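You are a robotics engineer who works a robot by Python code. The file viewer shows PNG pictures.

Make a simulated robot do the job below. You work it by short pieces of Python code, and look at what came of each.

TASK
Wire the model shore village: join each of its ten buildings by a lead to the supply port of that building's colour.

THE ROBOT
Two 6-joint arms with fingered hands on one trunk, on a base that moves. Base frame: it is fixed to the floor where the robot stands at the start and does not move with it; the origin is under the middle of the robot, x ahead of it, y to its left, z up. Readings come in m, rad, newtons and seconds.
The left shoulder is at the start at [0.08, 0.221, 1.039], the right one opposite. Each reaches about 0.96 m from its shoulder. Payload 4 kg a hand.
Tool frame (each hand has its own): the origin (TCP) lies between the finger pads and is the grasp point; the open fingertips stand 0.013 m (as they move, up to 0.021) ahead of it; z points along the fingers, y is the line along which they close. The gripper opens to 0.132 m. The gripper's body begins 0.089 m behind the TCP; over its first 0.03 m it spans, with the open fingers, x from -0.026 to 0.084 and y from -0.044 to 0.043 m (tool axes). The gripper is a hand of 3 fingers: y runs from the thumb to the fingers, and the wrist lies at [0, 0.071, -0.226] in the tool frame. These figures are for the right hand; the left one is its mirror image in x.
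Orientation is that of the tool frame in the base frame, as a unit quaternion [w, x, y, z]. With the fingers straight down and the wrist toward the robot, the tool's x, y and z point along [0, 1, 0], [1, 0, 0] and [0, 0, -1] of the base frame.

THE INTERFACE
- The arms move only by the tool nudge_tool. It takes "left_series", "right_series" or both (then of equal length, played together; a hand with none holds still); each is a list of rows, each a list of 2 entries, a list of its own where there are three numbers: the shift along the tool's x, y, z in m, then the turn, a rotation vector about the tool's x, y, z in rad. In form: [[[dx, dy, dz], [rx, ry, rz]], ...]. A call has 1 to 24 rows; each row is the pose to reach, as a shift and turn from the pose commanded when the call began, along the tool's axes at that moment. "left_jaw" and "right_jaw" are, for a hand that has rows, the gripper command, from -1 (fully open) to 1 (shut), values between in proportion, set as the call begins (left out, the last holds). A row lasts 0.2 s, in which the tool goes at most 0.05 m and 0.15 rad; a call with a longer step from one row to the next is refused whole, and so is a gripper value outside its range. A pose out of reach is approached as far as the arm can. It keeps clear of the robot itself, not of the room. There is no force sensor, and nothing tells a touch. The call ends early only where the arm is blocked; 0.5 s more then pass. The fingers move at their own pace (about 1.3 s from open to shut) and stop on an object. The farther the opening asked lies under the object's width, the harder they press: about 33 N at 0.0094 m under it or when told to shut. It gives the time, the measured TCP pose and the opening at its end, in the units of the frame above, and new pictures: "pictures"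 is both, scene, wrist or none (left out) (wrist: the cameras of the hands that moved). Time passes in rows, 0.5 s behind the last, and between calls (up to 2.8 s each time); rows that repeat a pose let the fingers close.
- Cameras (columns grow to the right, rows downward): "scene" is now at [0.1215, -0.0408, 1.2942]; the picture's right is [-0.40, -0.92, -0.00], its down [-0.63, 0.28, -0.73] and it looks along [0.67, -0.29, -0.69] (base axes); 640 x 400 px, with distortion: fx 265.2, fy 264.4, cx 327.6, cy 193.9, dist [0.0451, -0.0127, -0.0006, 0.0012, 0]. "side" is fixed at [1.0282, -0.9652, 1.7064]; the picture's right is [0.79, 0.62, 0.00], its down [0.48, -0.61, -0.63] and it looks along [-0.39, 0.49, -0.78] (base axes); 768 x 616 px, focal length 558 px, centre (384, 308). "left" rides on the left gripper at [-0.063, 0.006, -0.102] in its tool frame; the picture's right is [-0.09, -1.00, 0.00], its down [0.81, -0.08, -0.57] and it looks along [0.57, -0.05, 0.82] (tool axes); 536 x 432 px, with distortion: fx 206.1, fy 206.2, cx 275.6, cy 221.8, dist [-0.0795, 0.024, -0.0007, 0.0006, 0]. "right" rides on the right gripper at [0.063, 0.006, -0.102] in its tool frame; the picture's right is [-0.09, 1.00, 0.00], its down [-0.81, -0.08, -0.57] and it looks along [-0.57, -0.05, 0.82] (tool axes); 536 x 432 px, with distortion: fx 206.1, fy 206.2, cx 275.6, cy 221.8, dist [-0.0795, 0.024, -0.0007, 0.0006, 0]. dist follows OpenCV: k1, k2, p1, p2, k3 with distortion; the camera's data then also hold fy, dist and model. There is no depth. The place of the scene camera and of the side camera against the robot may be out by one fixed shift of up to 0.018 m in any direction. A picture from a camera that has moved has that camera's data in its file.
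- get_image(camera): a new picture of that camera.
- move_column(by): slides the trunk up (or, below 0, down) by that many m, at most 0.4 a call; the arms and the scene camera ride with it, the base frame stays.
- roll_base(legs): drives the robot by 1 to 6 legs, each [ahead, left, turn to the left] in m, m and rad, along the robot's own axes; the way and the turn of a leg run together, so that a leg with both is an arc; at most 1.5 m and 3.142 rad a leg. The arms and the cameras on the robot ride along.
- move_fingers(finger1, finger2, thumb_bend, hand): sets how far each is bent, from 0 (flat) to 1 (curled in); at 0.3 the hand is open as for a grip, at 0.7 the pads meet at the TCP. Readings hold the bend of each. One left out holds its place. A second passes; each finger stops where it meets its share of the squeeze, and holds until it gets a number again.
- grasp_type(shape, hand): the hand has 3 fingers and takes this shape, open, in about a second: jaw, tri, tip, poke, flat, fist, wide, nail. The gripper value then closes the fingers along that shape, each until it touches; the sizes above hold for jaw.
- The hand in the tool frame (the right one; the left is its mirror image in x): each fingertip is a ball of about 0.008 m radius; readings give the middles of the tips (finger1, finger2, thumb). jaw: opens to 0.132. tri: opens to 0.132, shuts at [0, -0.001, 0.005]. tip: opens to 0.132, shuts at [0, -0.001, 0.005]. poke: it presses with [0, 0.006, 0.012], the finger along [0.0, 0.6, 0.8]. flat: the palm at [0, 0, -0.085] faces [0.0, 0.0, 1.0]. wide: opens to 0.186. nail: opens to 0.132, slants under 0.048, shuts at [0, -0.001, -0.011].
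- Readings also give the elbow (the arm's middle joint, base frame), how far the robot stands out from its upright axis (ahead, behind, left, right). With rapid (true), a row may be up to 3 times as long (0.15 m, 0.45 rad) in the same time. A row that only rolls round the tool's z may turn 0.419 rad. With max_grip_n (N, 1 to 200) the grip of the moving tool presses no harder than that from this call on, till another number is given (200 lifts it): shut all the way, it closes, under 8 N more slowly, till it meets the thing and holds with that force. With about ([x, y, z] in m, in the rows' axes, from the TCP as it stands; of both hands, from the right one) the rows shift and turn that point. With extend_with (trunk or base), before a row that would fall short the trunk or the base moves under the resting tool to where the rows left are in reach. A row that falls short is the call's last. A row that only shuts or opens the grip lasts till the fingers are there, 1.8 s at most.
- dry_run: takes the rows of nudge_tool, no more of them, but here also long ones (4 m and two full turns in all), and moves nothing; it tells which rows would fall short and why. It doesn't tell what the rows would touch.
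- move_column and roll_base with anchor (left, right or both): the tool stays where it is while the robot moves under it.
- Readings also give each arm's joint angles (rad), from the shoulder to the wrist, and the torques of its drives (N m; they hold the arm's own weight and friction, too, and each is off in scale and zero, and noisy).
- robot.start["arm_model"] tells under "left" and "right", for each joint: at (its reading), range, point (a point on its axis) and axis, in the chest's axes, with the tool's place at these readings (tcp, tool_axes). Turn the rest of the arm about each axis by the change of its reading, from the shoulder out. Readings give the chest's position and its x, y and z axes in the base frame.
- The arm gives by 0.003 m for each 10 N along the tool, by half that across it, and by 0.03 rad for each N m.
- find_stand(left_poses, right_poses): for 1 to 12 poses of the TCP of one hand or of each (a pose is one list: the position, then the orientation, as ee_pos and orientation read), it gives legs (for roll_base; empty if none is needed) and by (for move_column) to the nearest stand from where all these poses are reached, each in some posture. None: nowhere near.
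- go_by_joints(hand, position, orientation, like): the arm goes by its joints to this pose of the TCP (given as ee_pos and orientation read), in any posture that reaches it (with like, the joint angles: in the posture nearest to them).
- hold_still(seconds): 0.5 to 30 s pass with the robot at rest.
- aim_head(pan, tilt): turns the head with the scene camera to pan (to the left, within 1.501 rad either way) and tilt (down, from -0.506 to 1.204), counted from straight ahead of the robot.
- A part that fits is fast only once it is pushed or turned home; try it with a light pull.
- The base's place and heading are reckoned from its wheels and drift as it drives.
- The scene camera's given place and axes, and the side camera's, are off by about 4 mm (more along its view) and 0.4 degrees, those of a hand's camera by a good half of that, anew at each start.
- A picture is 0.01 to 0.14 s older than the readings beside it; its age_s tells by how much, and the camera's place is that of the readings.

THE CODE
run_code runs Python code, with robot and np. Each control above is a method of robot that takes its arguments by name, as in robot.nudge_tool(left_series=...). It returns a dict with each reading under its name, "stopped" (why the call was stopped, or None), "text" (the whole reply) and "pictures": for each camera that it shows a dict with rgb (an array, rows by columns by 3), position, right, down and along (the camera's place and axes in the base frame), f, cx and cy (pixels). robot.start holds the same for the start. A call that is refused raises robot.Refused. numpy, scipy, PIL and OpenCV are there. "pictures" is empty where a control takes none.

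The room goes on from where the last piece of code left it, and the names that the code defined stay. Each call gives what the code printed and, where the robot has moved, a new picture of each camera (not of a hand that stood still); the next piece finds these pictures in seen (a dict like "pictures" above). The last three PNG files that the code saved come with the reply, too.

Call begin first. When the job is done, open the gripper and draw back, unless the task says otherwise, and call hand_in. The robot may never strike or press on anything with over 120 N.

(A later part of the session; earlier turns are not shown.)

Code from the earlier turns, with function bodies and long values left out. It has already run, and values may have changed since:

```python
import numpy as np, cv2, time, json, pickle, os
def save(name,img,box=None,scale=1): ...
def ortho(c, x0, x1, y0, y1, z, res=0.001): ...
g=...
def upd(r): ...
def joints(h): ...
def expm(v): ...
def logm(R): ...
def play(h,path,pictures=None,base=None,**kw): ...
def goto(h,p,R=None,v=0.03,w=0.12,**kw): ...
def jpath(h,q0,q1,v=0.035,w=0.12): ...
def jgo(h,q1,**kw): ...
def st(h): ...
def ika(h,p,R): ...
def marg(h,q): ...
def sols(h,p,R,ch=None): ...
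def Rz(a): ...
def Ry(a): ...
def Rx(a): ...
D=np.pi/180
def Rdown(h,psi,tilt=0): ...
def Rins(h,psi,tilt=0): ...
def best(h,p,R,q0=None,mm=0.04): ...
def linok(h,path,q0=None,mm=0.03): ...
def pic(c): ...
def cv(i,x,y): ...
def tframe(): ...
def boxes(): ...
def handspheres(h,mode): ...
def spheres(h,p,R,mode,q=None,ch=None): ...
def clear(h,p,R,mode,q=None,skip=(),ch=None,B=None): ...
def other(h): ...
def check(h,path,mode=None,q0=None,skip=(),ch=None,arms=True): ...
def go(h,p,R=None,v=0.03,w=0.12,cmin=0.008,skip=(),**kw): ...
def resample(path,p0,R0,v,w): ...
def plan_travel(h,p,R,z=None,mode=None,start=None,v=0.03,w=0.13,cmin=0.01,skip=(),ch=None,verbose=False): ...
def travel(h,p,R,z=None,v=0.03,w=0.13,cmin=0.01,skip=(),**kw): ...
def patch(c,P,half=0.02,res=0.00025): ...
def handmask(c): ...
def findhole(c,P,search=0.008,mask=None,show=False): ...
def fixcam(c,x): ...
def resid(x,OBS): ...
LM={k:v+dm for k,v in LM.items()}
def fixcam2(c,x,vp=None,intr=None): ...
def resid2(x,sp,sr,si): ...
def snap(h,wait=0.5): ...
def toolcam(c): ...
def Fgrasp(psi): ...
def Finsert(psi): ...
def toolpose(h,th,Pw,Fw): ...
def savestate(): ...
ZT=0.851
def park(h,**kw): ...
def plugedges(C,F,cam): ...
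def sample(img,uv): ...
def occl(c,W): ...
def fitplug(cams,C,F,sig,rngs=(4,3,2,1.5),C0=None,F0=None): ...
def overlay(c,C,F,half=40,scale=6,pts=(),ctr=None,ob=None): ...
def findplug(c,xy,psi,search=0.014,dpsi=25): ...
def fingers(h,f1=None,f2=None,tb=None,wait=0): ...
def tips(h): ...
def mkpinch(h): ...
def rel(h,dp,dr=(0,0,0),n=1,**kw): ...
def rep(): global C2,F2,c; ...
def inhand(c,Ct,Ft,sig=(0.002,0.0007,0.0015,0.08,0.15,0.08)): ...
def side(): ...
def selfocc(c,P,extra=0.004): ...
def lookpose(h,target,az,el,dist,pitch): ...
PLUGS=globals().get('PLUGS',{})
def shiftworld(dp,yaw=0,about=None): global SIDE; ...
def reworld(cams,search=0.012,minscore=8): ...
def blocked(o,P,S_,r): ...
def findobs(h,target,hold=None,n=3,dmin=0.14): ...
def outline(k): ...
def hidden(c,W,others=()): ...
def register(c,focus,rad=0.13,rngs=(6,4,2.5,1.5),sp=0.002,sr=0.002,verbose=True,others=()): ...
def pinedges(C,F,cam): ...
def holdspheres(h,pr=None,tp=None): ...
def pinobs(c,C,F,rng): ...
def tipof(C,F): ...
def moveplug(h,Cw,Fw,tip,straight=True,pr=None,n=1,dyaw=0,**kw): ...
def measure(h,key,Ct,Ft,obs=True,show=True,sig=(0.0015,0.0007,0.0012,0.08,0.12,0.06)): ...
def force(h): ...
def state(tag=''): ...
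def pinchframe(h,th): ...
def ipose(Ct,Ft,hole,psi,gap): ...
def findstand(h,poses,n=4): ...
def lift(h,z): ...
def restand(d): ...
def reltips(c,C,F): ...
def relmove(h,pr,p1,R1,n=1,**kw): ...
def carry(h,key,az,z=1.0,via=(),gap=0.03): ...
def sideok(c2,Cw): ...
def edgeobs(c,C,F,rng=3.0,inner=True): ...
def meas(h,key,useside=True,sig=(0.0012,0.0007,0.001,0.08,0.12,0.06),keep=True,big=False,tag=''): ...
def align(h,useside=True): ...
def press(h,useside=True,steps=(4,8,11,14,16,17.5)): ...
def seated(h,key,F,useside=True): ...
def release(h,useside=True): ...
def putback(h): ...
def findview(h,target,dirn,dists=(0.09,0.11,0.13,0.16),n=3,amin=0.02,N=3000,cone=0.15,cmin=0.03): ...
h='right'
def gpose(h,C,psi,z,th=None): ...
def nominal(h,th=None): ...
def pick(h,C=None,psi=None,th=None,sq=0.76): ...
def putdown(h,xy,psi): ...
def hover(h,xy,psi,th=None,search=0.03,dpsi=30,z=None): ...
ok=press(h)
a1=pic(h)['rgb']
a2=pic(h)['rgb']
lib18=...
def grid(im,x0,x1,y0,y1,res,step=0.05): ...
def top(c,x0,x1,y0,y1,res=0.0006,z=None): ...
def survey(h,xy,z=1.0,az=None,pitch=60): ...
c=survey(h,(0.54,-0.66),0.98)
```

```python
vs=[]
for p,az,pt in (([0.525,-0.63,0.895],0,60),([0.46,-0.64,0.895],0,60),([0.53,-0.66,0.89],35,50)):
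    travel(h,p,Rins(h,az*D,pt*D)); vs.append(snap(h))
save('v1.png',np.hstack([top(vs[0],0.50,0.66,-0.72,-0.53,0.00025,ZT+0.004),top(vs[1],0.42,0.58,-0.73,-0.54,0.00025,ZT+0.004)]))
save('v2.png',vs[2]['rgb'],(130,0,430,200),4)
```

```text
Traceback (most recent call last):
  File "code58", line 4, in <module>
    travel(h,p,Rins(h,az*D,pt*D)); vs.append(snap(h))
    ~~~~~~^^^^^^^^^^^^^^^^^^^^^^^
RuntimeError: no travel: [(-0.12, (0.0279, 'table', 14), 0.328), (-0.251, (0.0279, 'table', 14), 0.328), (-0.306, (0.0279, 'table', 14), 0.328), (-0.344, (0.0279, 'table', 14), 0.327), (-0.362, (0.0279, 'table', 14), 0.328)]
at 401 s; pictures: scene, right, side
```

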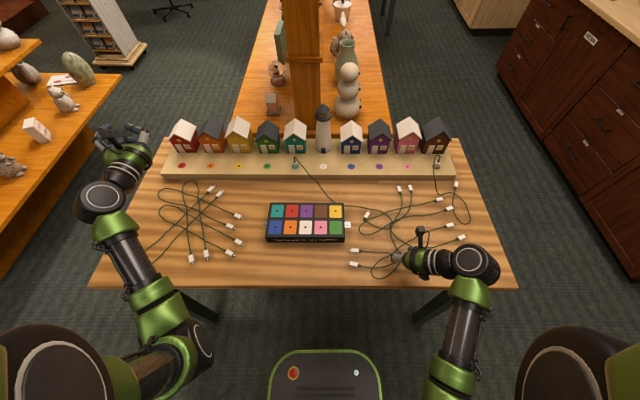

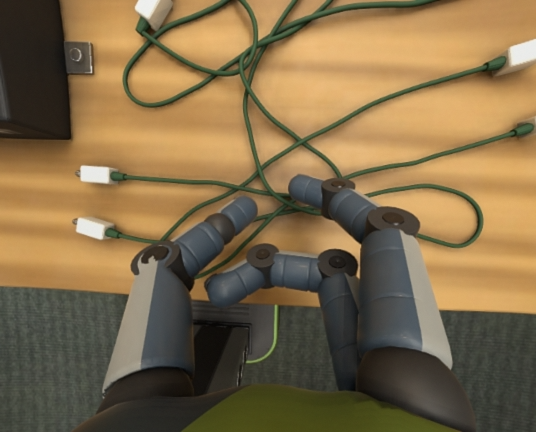

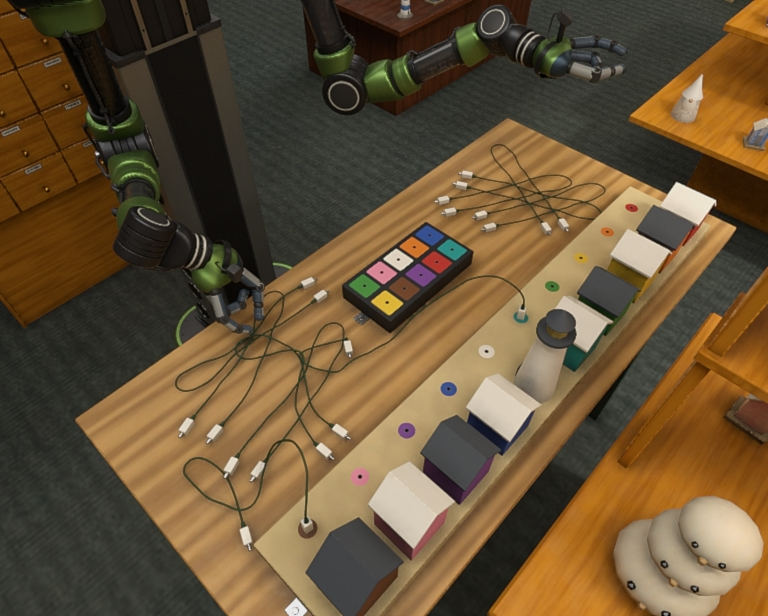

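```python
save('v1.png',np.hstack([top(vs[0],0.50,0.66,-0.72,-0.53,0.00025,ZT+0.004),top(vs[1],0.44,0.60,-0.73,-0.54,0.00025,ZT+0.004)]))
```

```text
Traceback (most recent call last):
  File "code59", line 2, in <module>
    save('v1.png',np.hstack([top(vs[0],0.50,0.66,-0.72,-0.53,0.00025,ZT+0.004),top(vs[1],0.44,0.60,-0.73,-0.54,0.00025,ZT+0.004)]))
                  ~~~~~~~~~^^^^^^^^^^^^^^^^^^^^^^^^^^^^^^^^^^^^^^^^^^^^^^^^^^^^^^^^^^^^^^^^^^^^^^^^^^^^^^^^^^^^^^^^^^^^^^^^^^^^^^^
ValueError: all the input array dimensions except for the concatenation axis must match exactly, but along dimension 0, the array at index 0 has size 641 and the array at index 1 has size 640
at 401 s; pictures: none, as the robot has not moved
```

```python
def hs(ims):
    n=min(i.shape[0] for i in ims); return np.hstack([i[:n] for i in ims])
save('v1.png',hs([top(vs[0],0.50,0.66,-0.72,-0.53,0.00025,ZT+0.004),top(vs[1],0.44,0.60,-0.73,-0.54,0.00025,ZT+0.004)]))
```

```text
at 401 s; pictures: v1.png
```

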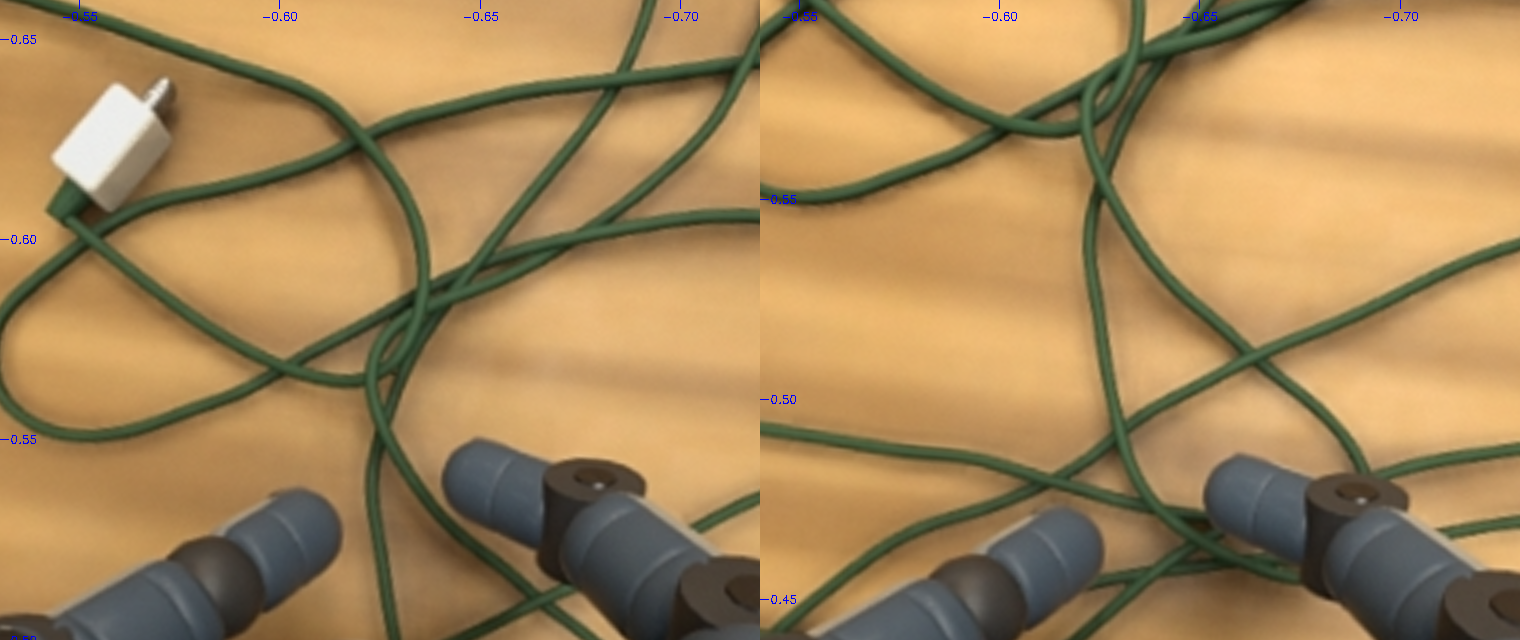

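```python
C,psi,F,info=findplug(vs[0],(0.622,-0.558),-38*D,0.012); print(C,psi/D,info['rms'],info['score']); PLUGS['D2']=(C,psi)
for hh in ('right','left'):
    Ct,Ft=nominal(hh)
    for th in (38,30):
        p,R=gpose(hh,C,psi,0.0107,th*D); print(hh,th,clear(hh,p,R,'pinch',skip=('table',)),[round(m,2) for m,q in sols(hh,p,R)])
    for az in (-20,0,20):
        print(hh,az,findstand(hh,[gpose(hh,C,psi,0.0107),gpose(hh,C,psi,0.1),ipose(Ct,Ft,LM['Steal'],az*D,-0.01),ipose(Ct,Ft,LM['Steal'],az*D,0.1)],2))
```

```text
[ 0.6216 -0.5595  0.857 ] -39.55370292971955 0.9163515638978704 162.90725708007812
right 38 (0.002086648714207072, 'supply', 23) [-0.1, -0.1]
right 30 (0.01606092742370626, 'supply', 23) [-0.16, -0.16]
right -20 [(-0.206, 0.39, array([-0.122,  0.412,  0.   ]), 1.4), (-0.201, 0.37, array([0.005, 0.461, 0.   ]), 1.4)]
right 0 [(-0.206, 0.39, array([-0.122,  0.412,  0.   ]), 1.4), (-0.201, 0.37, array([0.005, 0.461, 0.   ]), 1.4)]
right 20 [(-0.206, 0.38, array([-0.122,  0.412,  0.   ]), 1.4), (-0.19, 0.36, array([0.002, 0.21 , 0.18 ]), 1.58)]
left 38 (0.00766035596729751, 'supply', 18) [0.47, 0.45]
left 30 (0.009479848930799738, 'supply', 18) [0.37, 0.37]
left -20 [(-0.314, 0.4, array([-0.  , -0.  ,  0.06]), 1.46), (-0.31, 0.49, array([-0. , -0. ,  0.1]), 1.5)]
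left 0 [(-0.314, 0.4, array([-0.  , -0.  ,  0.06]), 1.46), (-0.31, 0.49, array([-0. , -0. ,  0.1]), 1.5)]
left 20 [(-0.314, 0.4, array([-0.  , -0.  ,  0.06]), 1.46), (-0.29, 0.32, array([-0.  , -0.  ,  0.02]), 1.42)]
at 401 s; pictures: none, as the robot has not moved
```

```python
GAPT=0.0157
lift('right',1.0); upd(robot.move_column(by=0.06)); park('right')
h='left'
C,psi=hover(h,*PLUGS['D2'],search=0.012,dpsi=10); pick(h,sq=0.74)
```

```text
plug [ 0.6212 -0.5588  0.857 ] -39.1 rms 1.11 score 130
tips [[0.9, 19.0, -4.3], [-5.1, -16.0, -5.4]] err -0.1 -0.3 0.6
closed tips [[-4.9, 5.0, -4.9], [-1.6, -19.4, -6.7]] [-2.2  0.7 -2.5]
held: gap 24.2 dev [-0.3 -0.4  1. ] [2.1 0.5 6.5] rms 0.61 tips [[-4.5, 12.2, -6.1], [-5.3, -12.0, -6.2]] [[-0.0116, 0.0059, 0.0029], [0.0006, -0.0149, 0.0049]]
at 424 s; pictures: scene, right, left, side, p.png
```

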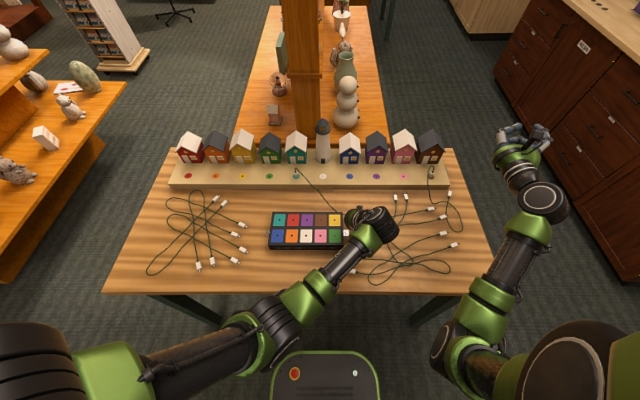

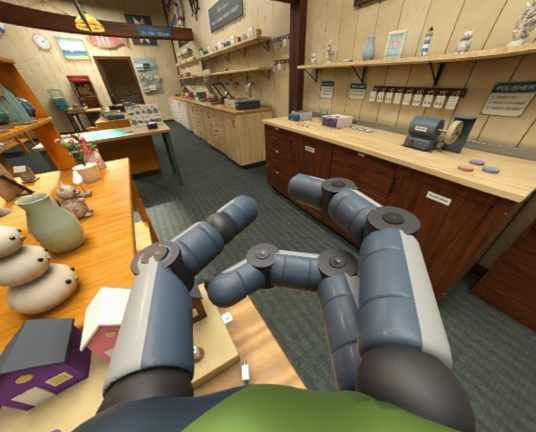

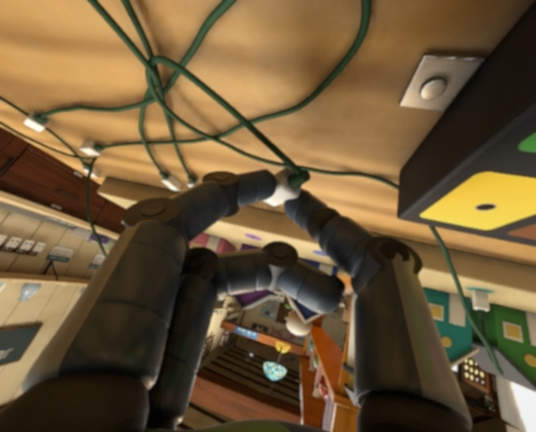

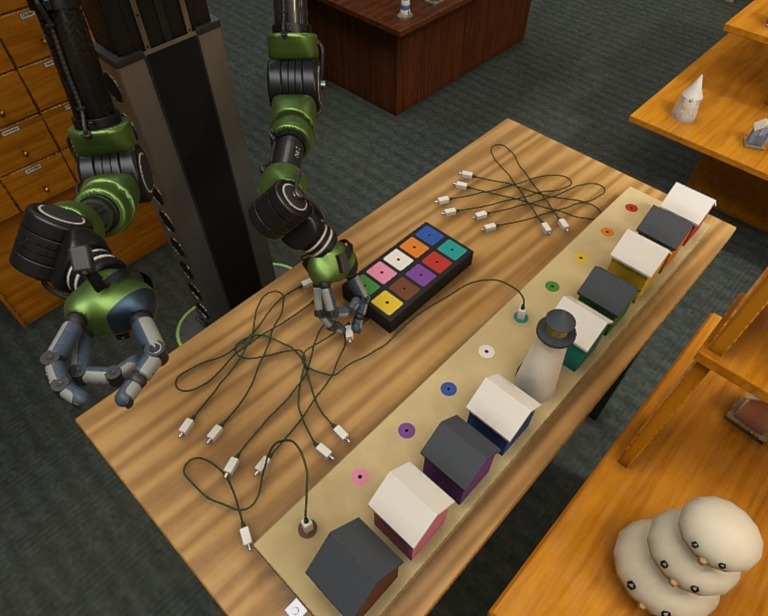

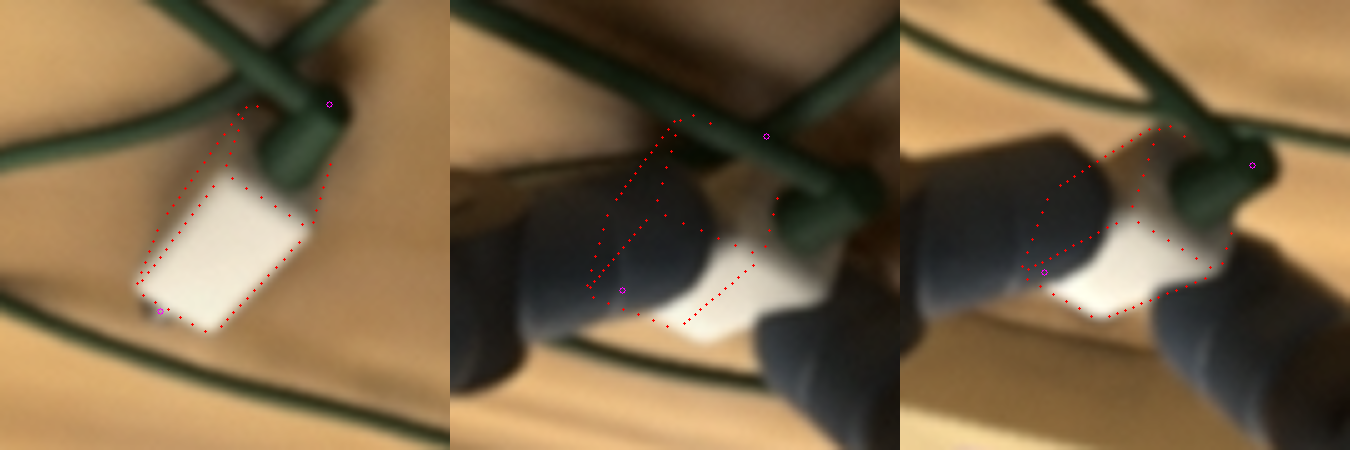

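```python
def sidetop(x0=0.36,x1=0.92,y0=-1.0,y1=-0.15,res=0.001): return top(side(),x0,x1,y0,y1,res)
go(h,[0.64,-0.46,1.02],v=0.02); a1=sidetop(0.38,0.8,-0.95,-0.35)
go(h,[0.66,-0.33,1.02],v=0.02); a2=sidetop(0.38,0.8,-0.95,-0.35)
save('v1.png',hs([a1,a2]))
```

```text
at 429 s; pictures: scene, left, side, v1.png
```

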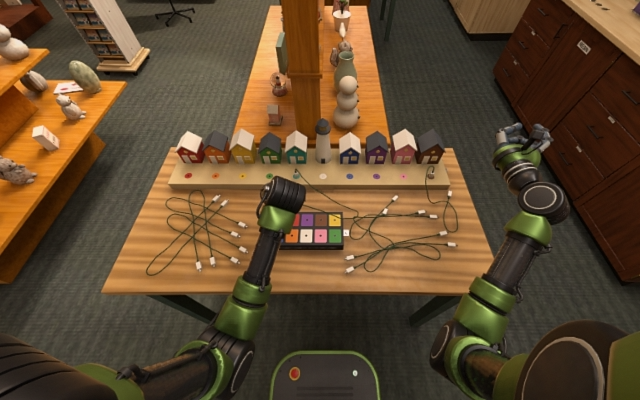

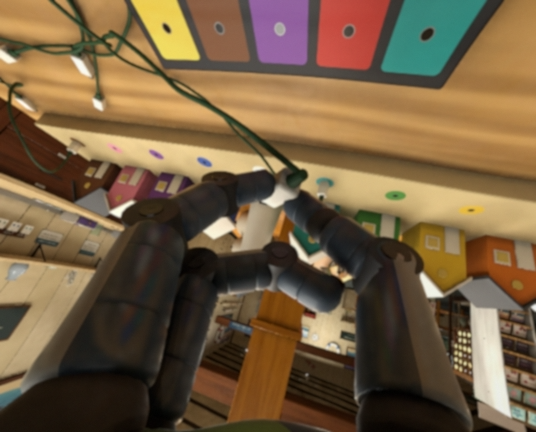

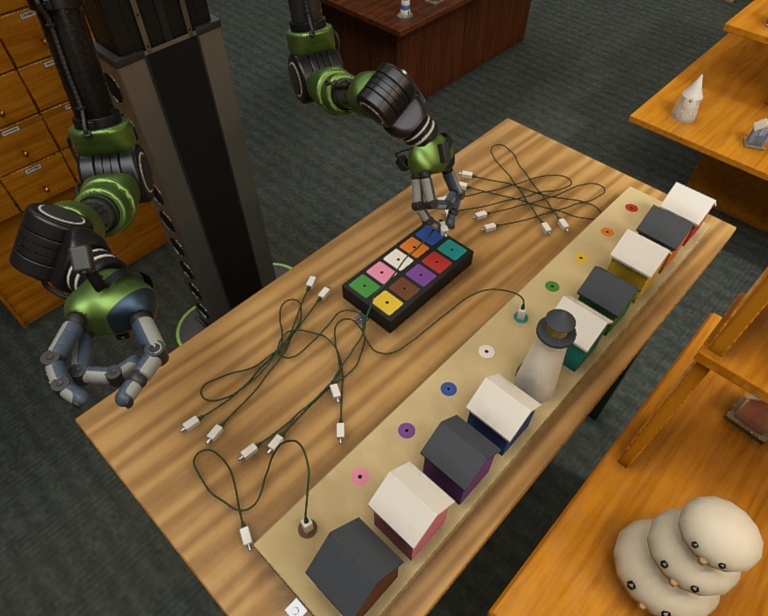

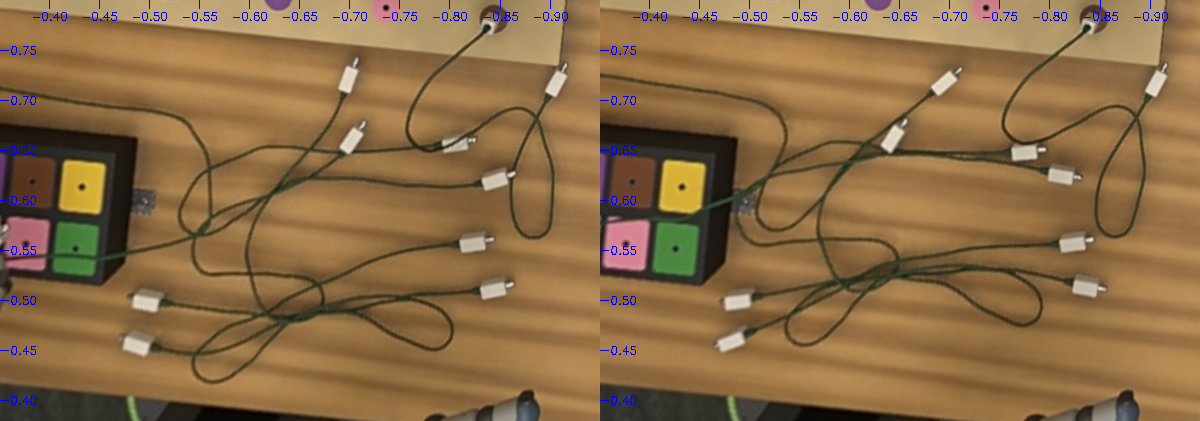

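```python
go(h,[0.745,-0.30,1.01],v=0.02); a1=sidetop(0.42,0.88,-0.85,-0.2)
go(h,[0.75,-0.20,0.98],v=0.02); a2=sidetop(0.42,0.88,-0.85,-0.2)
save('v1.png',hs([a1,a2]))
```

```text
at 432 s; pictures: scene, left, side, v1.png
```

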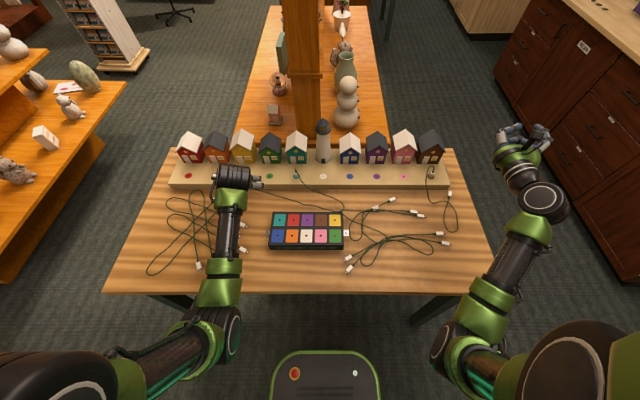

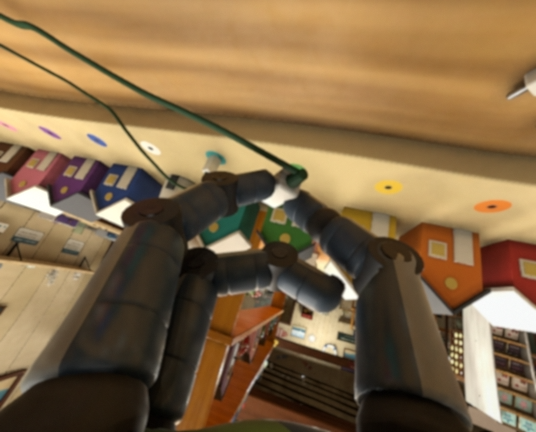

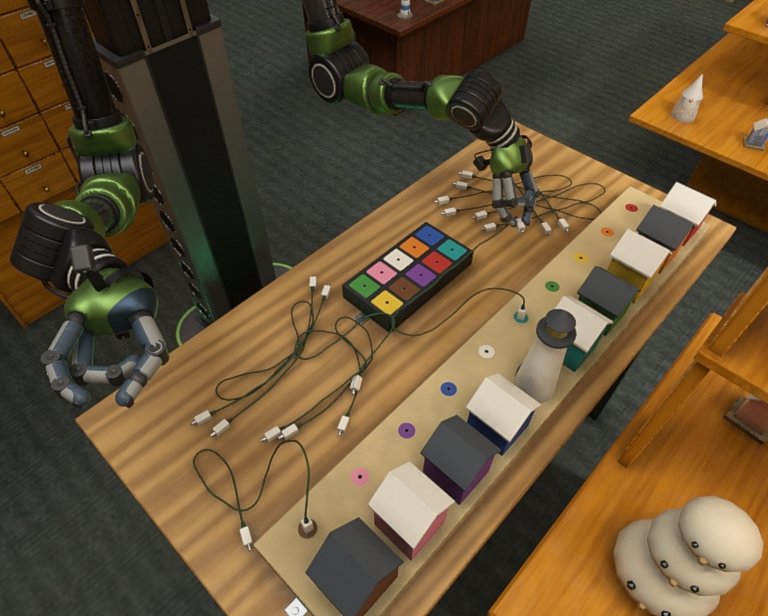

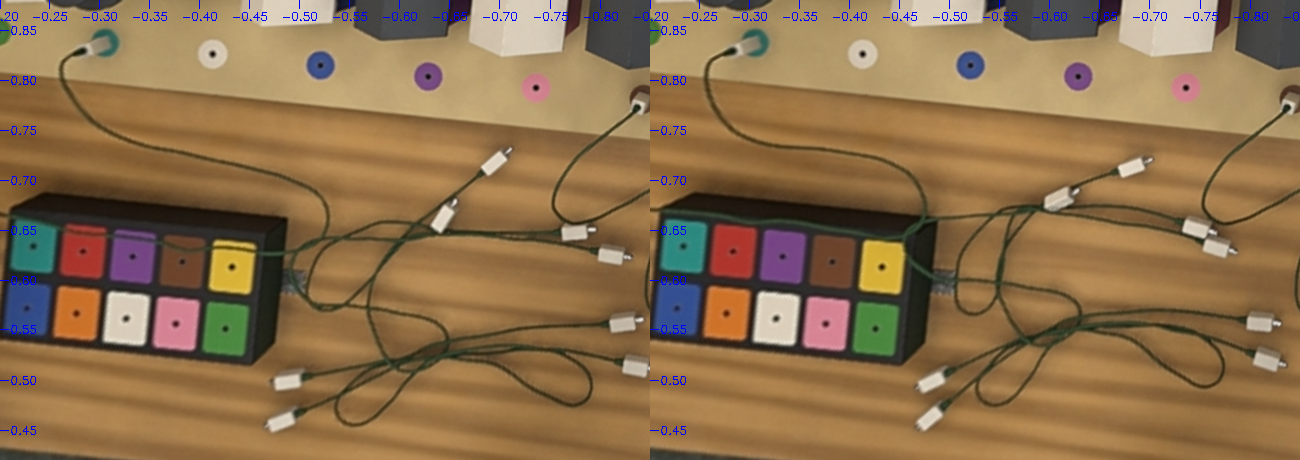

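```python
p,R=ipose(g.Ct,g.Ft,LM['Steal'],-10*D,0.03)
travel(h,[0.70,-0.26,0.99],R,z=0.99)
carry(h,'Steal',-10*D,z=0.97); st(h)
align(h)
```

```text
left [ 0.636  -0.259   0.9436] z [ 0.763  -0.2451 -0.5982] x [-0.6399 -0.417  -0.6454] q [ 0.115 -0.227  0.     1.791  1.382 -0.892  0.97 ] w 0.0093 t 441.7
 reg 70 [1.2 0.8 0.1] own [ 2.7 -3.  30.7] [ 3.6 -5.1] rms 0.97 d [-0.6 -0.2  0.2] [ 4. -5. -4.] tq [7.7 9.7]
 reg 53 [-0.5 -0.9 -0. ] own [-1.2  1.8 12.8] [-0.6 -0.1] | +side(30) [-2.8  2.4 14.4] [-2.1 -0. ] rms 0.85 d [-1.7  0.7 -1.3] [-3.  2. -0.] tq [7.8 9.3]
 reg 60 [ 0.2 -0.9  0.7] own [ 1.7 -0.1  3.7] [1.5 0.5] | +side(29) [0.6 0.1 4. ] [0.1 0.5] rms 0.79 d [-0.5  0.2 -0.2] [-1. -0.  0.] tq [8.8 9.4]
at 445 s; pictures: scene, left, side, m.png
```

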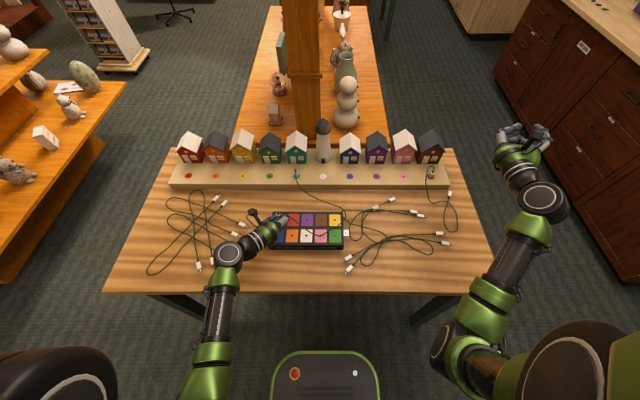

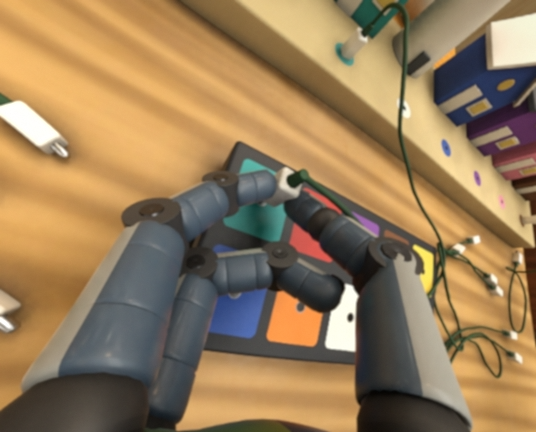

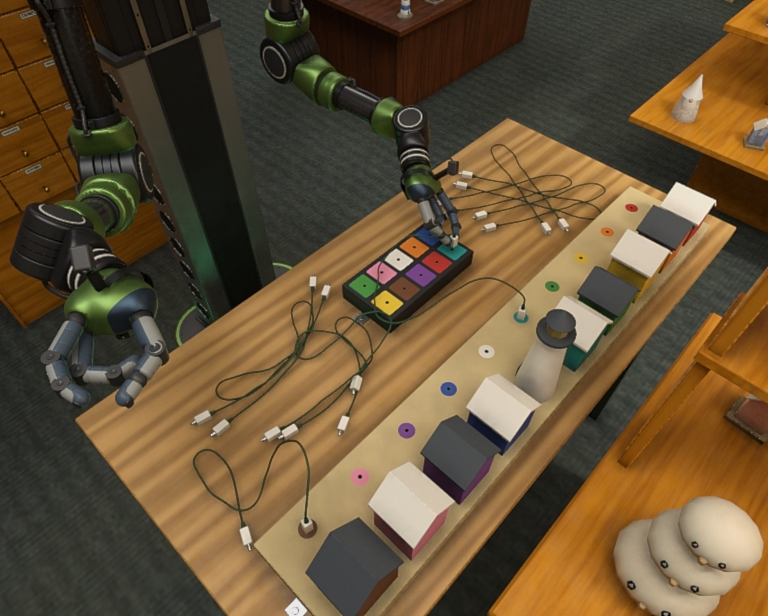

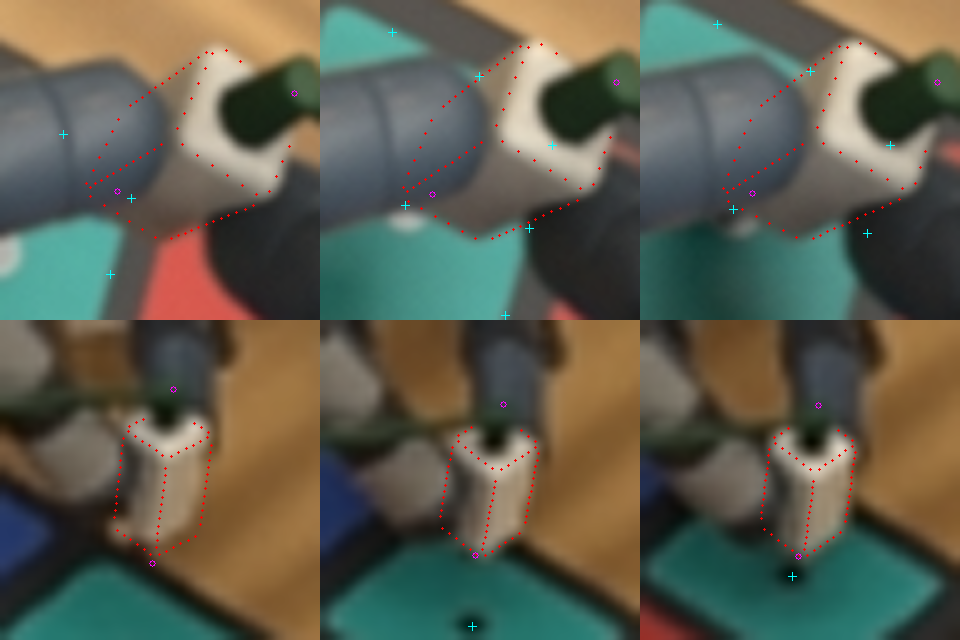

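```python
ok=press(h); print(ok)
if ok: release(h)
```

```text
4.0 reg 64 [-0.5 -1.6  0.1] own [-0.2 -0.9 -1.2] [ 1.4 -0.6] | +side(29) [ 0.1 -0.8 -1.8] [ 1.4 -0.1] rms 0.77 d [-0.5 -0.1  0. ] [ 3. -1. -0.] tq [6.2 7.6]
      hand sank -2.3
 8.0 reg 66 [-1.1 -0.5  0.1] own [ 0.5  0.3 -3.9] [2.4 2.2] | +side(30) [ 0.4  0.2 -3.9] [2.3 2.1] rms 0.75 d [-0.8 -0.2  0. ] [ 2. -1.  2.] tq [4.9 6.3]
      hand sank -4.9
11.0 reg 60 [-0.8 -0.7  0. ] own [ 0.4 -0.5 -5.3] [2.8 1.3] | +side(30) [ 0.3 -0.1 -5.2] [2.7 1.7] rms 0.83 d [-1.2 -0.4 -0. ] [ 4. -2.  2.] tq [4.  3.9]
      hand sank -6.5
14.0 reg 69 [-1.  -0.6 -0.2] own [ 0.3 -1.2 -8. ] [ 3.2 -0.2] | +side(29) [ 0.6 -0.5 -8. ] [3.6 1.2] rms 0.88 d [-1.6 -0.7  0. ] [ 6. -3.  1.] tq [4.7 5. ]
      hand sank -9.7
16.0 reg 65 [ 0.8 -1.   0.1] own [ 0.6 -0.8 -9. ] [3.1 0.3] | +side(29) [ 0.5 -0.4 -8.9] [3.1 1.1] rms 0.90 d [-1.7 -0.7  0. ] [ 5. -2.  1.] tq [3.9 4.1]
      hand sank -10.7
17.5 reg 63 [-0.7 -0.7  0.4] own [ 0.7 -0.5 -9.4] [2.8 0.6] | +side(30) [ 0.6 -0.1 -9.1] [2.8 1.2] rms 0.94 d [-2.2 -0.9  0. ] [ 5. -2.  1.] tq [2.4 2.3]
      hand sank -11.4
True
seated Steal tip [ 0.3  0.  -9.1] lean [1.9 0.8] rms 0.92 reg 80
at 456 s; pictures: scene, left, side, m.png, s.png
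```

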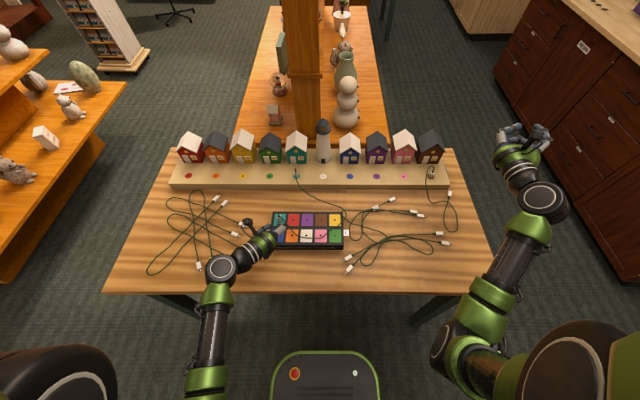

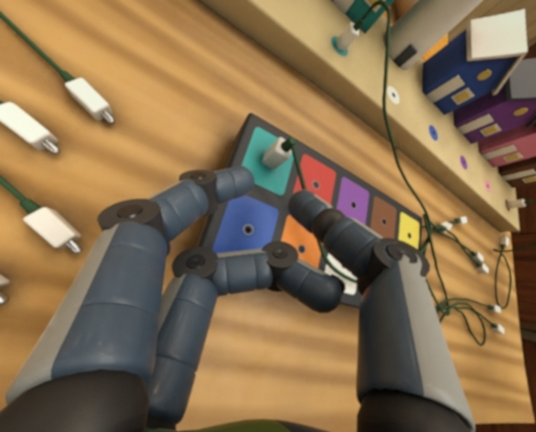

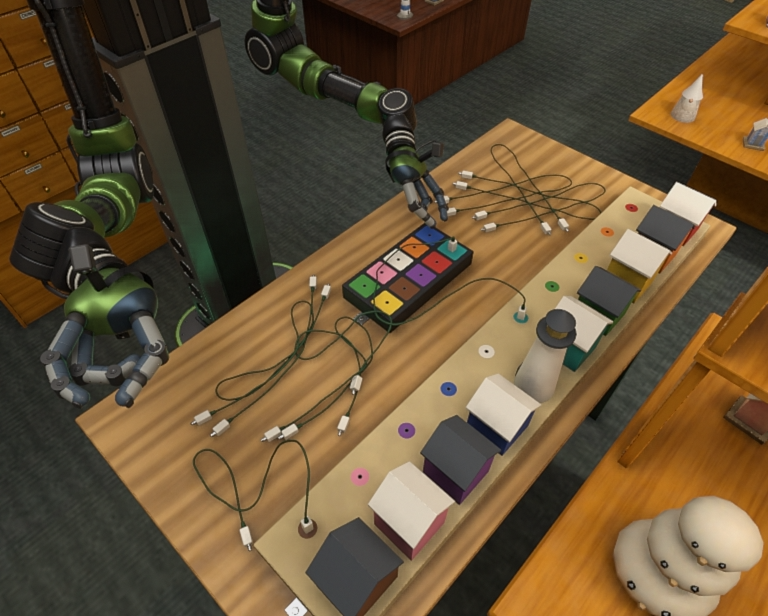

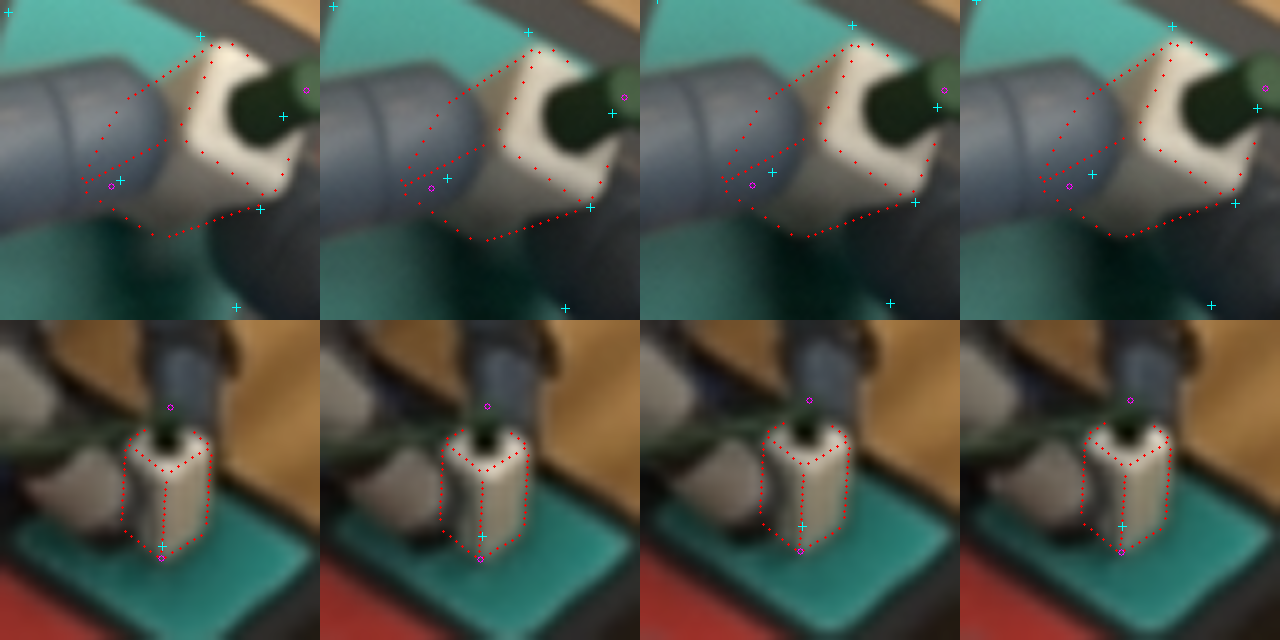

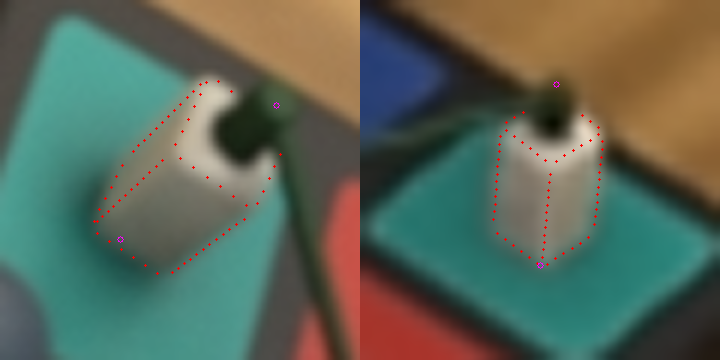

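```python
rel(h,[-0.02,0.02,0.06],n=4)
c=survey(h,(0.56,-0.40),1.0,pitch=55)
save('v1.png',hs([top(c,0.50,0.76,-0.62,-0.20,0.0005,LM['Sred'][2]),top(side(),0.50,0.76,-0.62,-0.20,0.0005,LM['Sred'][2])]))
```

```text
at 460 s; pictures: scene, left, side, v1.png
```

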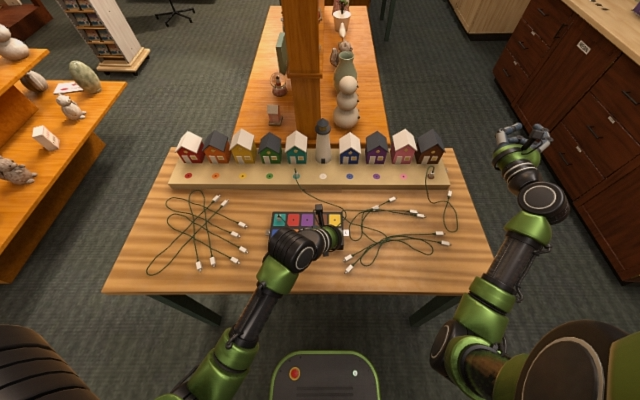

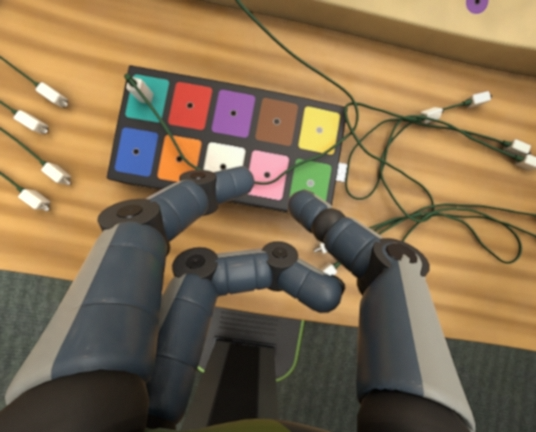

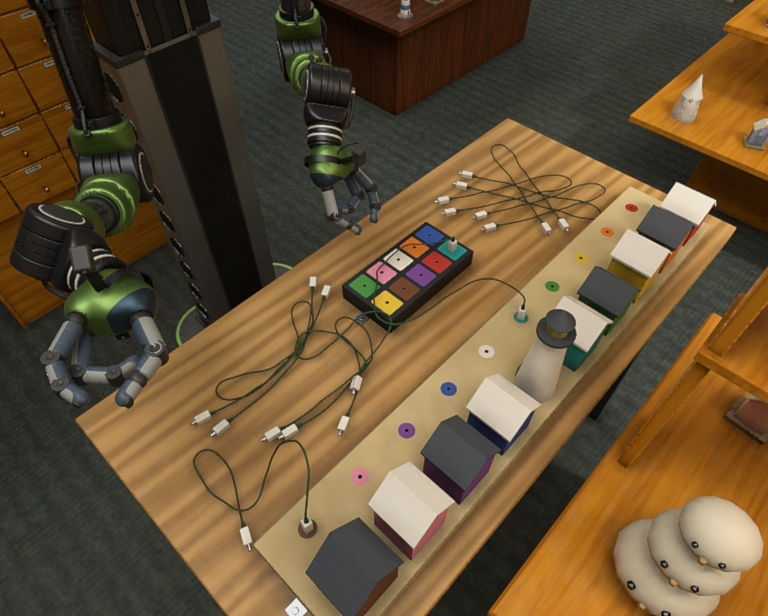

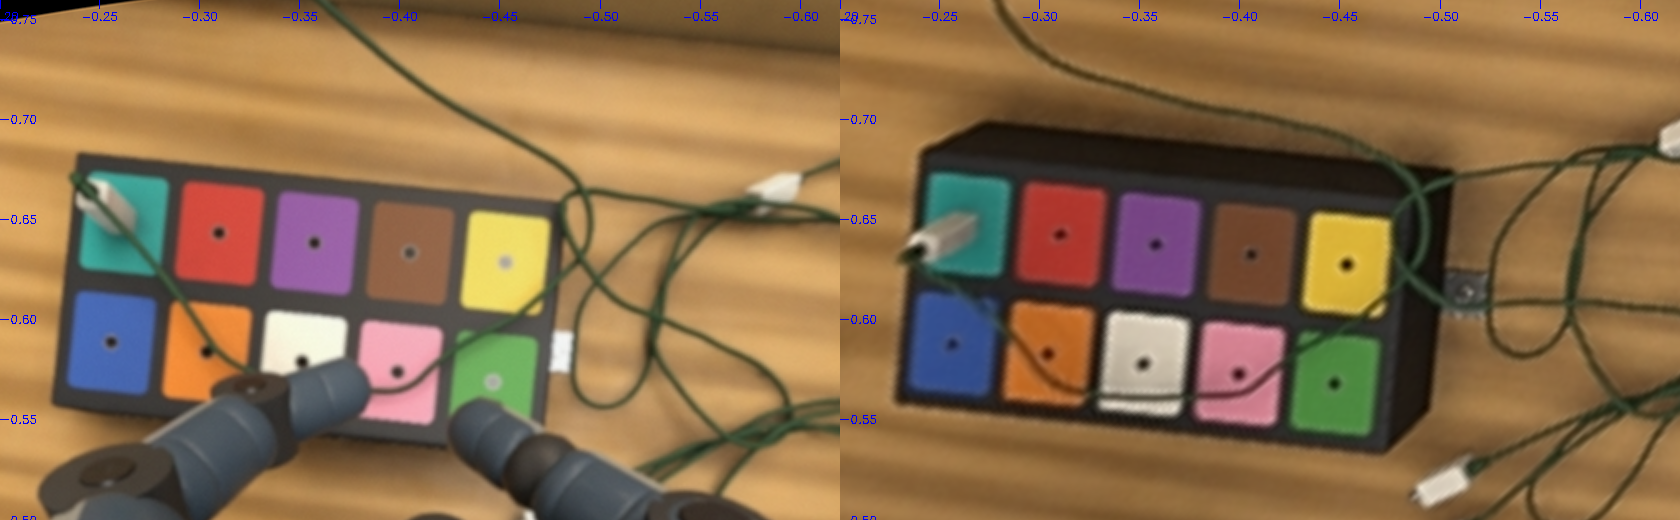

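```python
fingers(h,0.60,None,0.55); print(tips(h))
zs=LM['Sred'][2]; R=Rdown(h,-78*D,0); f1=tips(h)[0]
def fpose(P): return np.array(P)-R@f1
print(R[:,1],[m for m,q in sols(h,fpose([0.54,-0.365,zs+0.012]),R)])
travel(h,fpose([0.541,-0.365,zs+0.04]),R); c=register(snap(h),'Swhite')
pp,RR=c['pose']; print((c['tips']@RR.T+pp))
relmove(h,c['pose'],fpose([0.541,-0.365,zs+0.0122]),R,n=4); c=register(snap(h),'Swhite'); pp,RR=c['pose']; print((c['tips']@RR.T+pp)-[0,0,zs]); ims=[c['rgb']]
rel(h,[0.07,-0.007,0],n=7); c=snap(h); pp,RR=c['pose']; print((c['tips']@RR.T+pp)-[0,0,zs]); ims.append(c['rgb'])
save('v1.png',hs(ims))
```

```text
[[-0.0121  0.0252  0.005 ]
 [ 0.0117 -0.0224 -0.0446]
 [ 0.     -0.0347  0.0058]]
[-0.9781 -0.2079 -0.    ] [0.6837637207849756, 0.23009120250786186]
reg left n 174 / 202 focus 31 shift [-0.8 -0.8 -0.  -0.2  0.8  0.6]
[[ 0.5398 -0.3646  0.9306]
 [ 0.5914 -0.3781  0.9802]
 [ 0.6009 -0.3642  0.9298]]
reg left n 127 / 154 focus 23 shift [-0.6 -1.7 -0.6  1.5  1.   1.3]
[[ 0.5406 -0.3644  0.0112]
 [ 0.5922 -0.3779  0.0607]
 [ 0.6017 -0.3639  0.0103]]
[[ 0.612  -0.3709  0.0109]
 [ 0.6635 -0.3844  0.0605]
 [ 0.6731 -0.3705  0.01  ]]
at 474 s; pictures: scene, left, side, v1.png
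```

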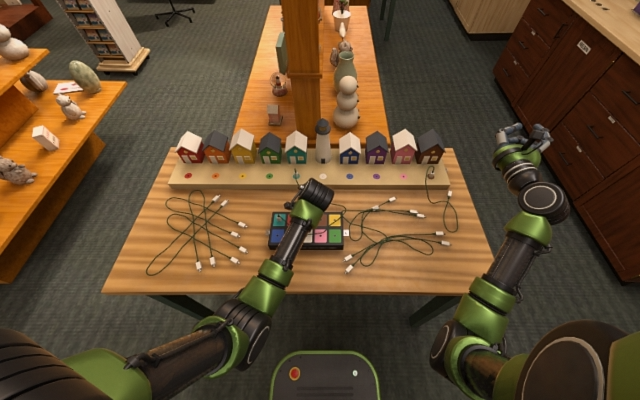

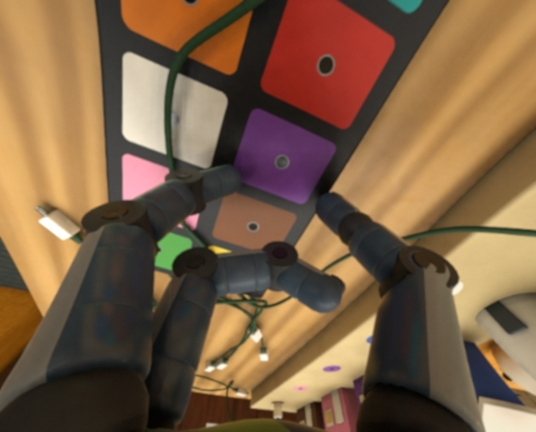

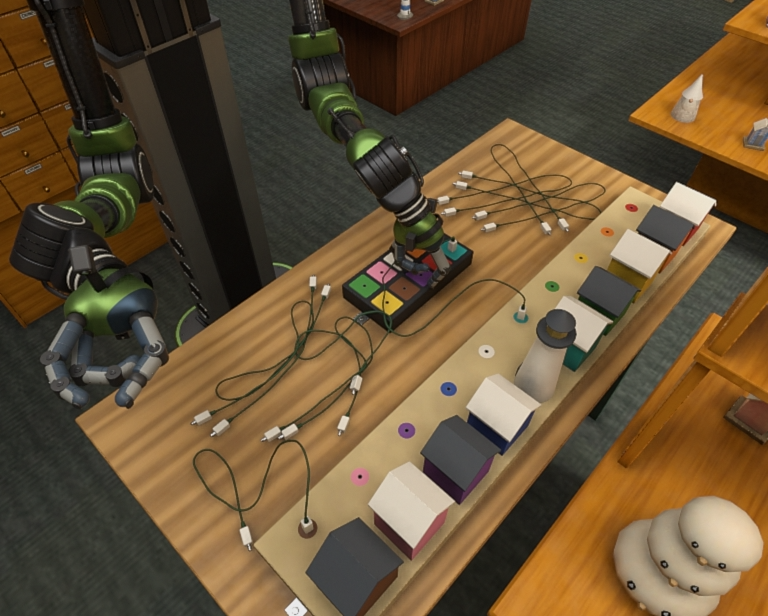

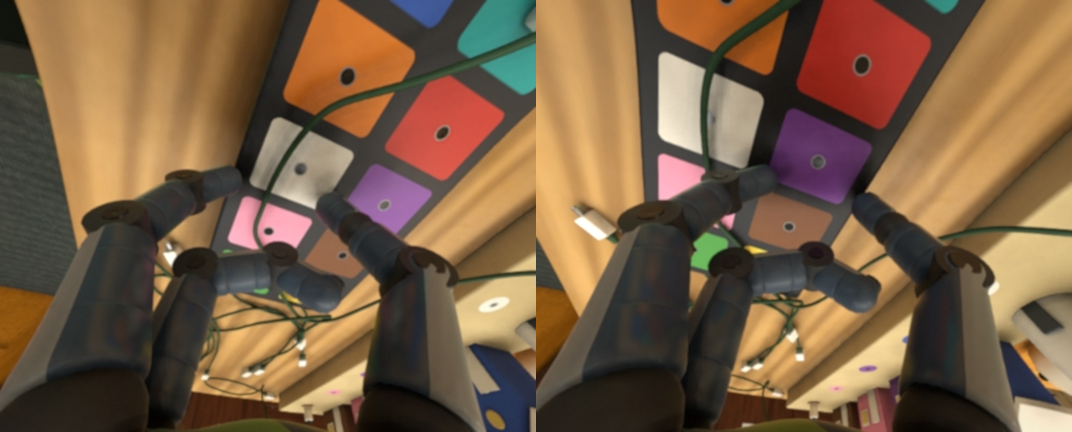

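```python
rel(h,[0,0,0.025],n=3)
R=Rdown(h,-78*D,0); R=expm(R[:,0]*0.0)@R
# tip the hand about its x axis so that the thumb is the higher tip
for sg_ in (1,-1):
    R2=expm(R[:,0]*sg_*10*D)@R; t_=tips(h)@R2.T
    if t_[2,2]>t_[0,2]: break
R=R2; print(t_)
go(h,fpose([0.553,-0.365,zs+0.03]),R); c=register(snap(h),'Swhite'); tq0=np.array(g.r[h+'_joint torques'])
relmove(h,c['pose'],fpose([0.553,-0.365,zs+0.011]),R,n=4)
for i in range(4):
    c=register(snap(h),'Swhite',verbose=False); pp,RR=c['pose']; print((c['tips']@RR.T+pp)[0]-[0,0,zs],np.array(g.r[h+'_joint torques'])[[1,3]],tips(h)[0])
    if i<3: rel(h,[0,0,-0.001])
ims=[c['rgb']]
rel(h,[0.07,-0.007,0],n=8); c=snap(h); pp,RR=c['pose']; print((c['tips']@RR.T+pp)-[0,0,zs]); ims.append(c['rgb'])
save('v1.png',hs(ims))
```

```text
[[-0.0259  0.0069 -0.0093]
 [ 0.0164 -0.0085  0.0478]
 [ 0.0344  0.0073  0.0003]]
reg left n 159 / 185 focus 25 shift [ 0.5 -1.2 -0.2  0.5  1.1  0.6]
[ 0.5524 -0.3652  0.0102] [12.31  8.85] [-0.0121  0.0252  0.005 ]
[ 0.5523 -0.3649  0.0097] [12.22  9.04] [-0.0121  0.0252  0.005 ]
[ 0.553  -0.3648  0.008 ] [12.49  8.64] [-0.0119  0.0244  0.0052]
[ 0.5531 -0.3648  0.0078] [12.06  8.15] [-0.0119  0.0244  0.0052]
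[[ 0.6175 -0.3714  0.0077]
 [ 0.6653 -0.3854  0.0638]
 [ 0.6831 -0.3696  0.0163]]
at 485 s; pictures: scene, left, side, v1.png
```

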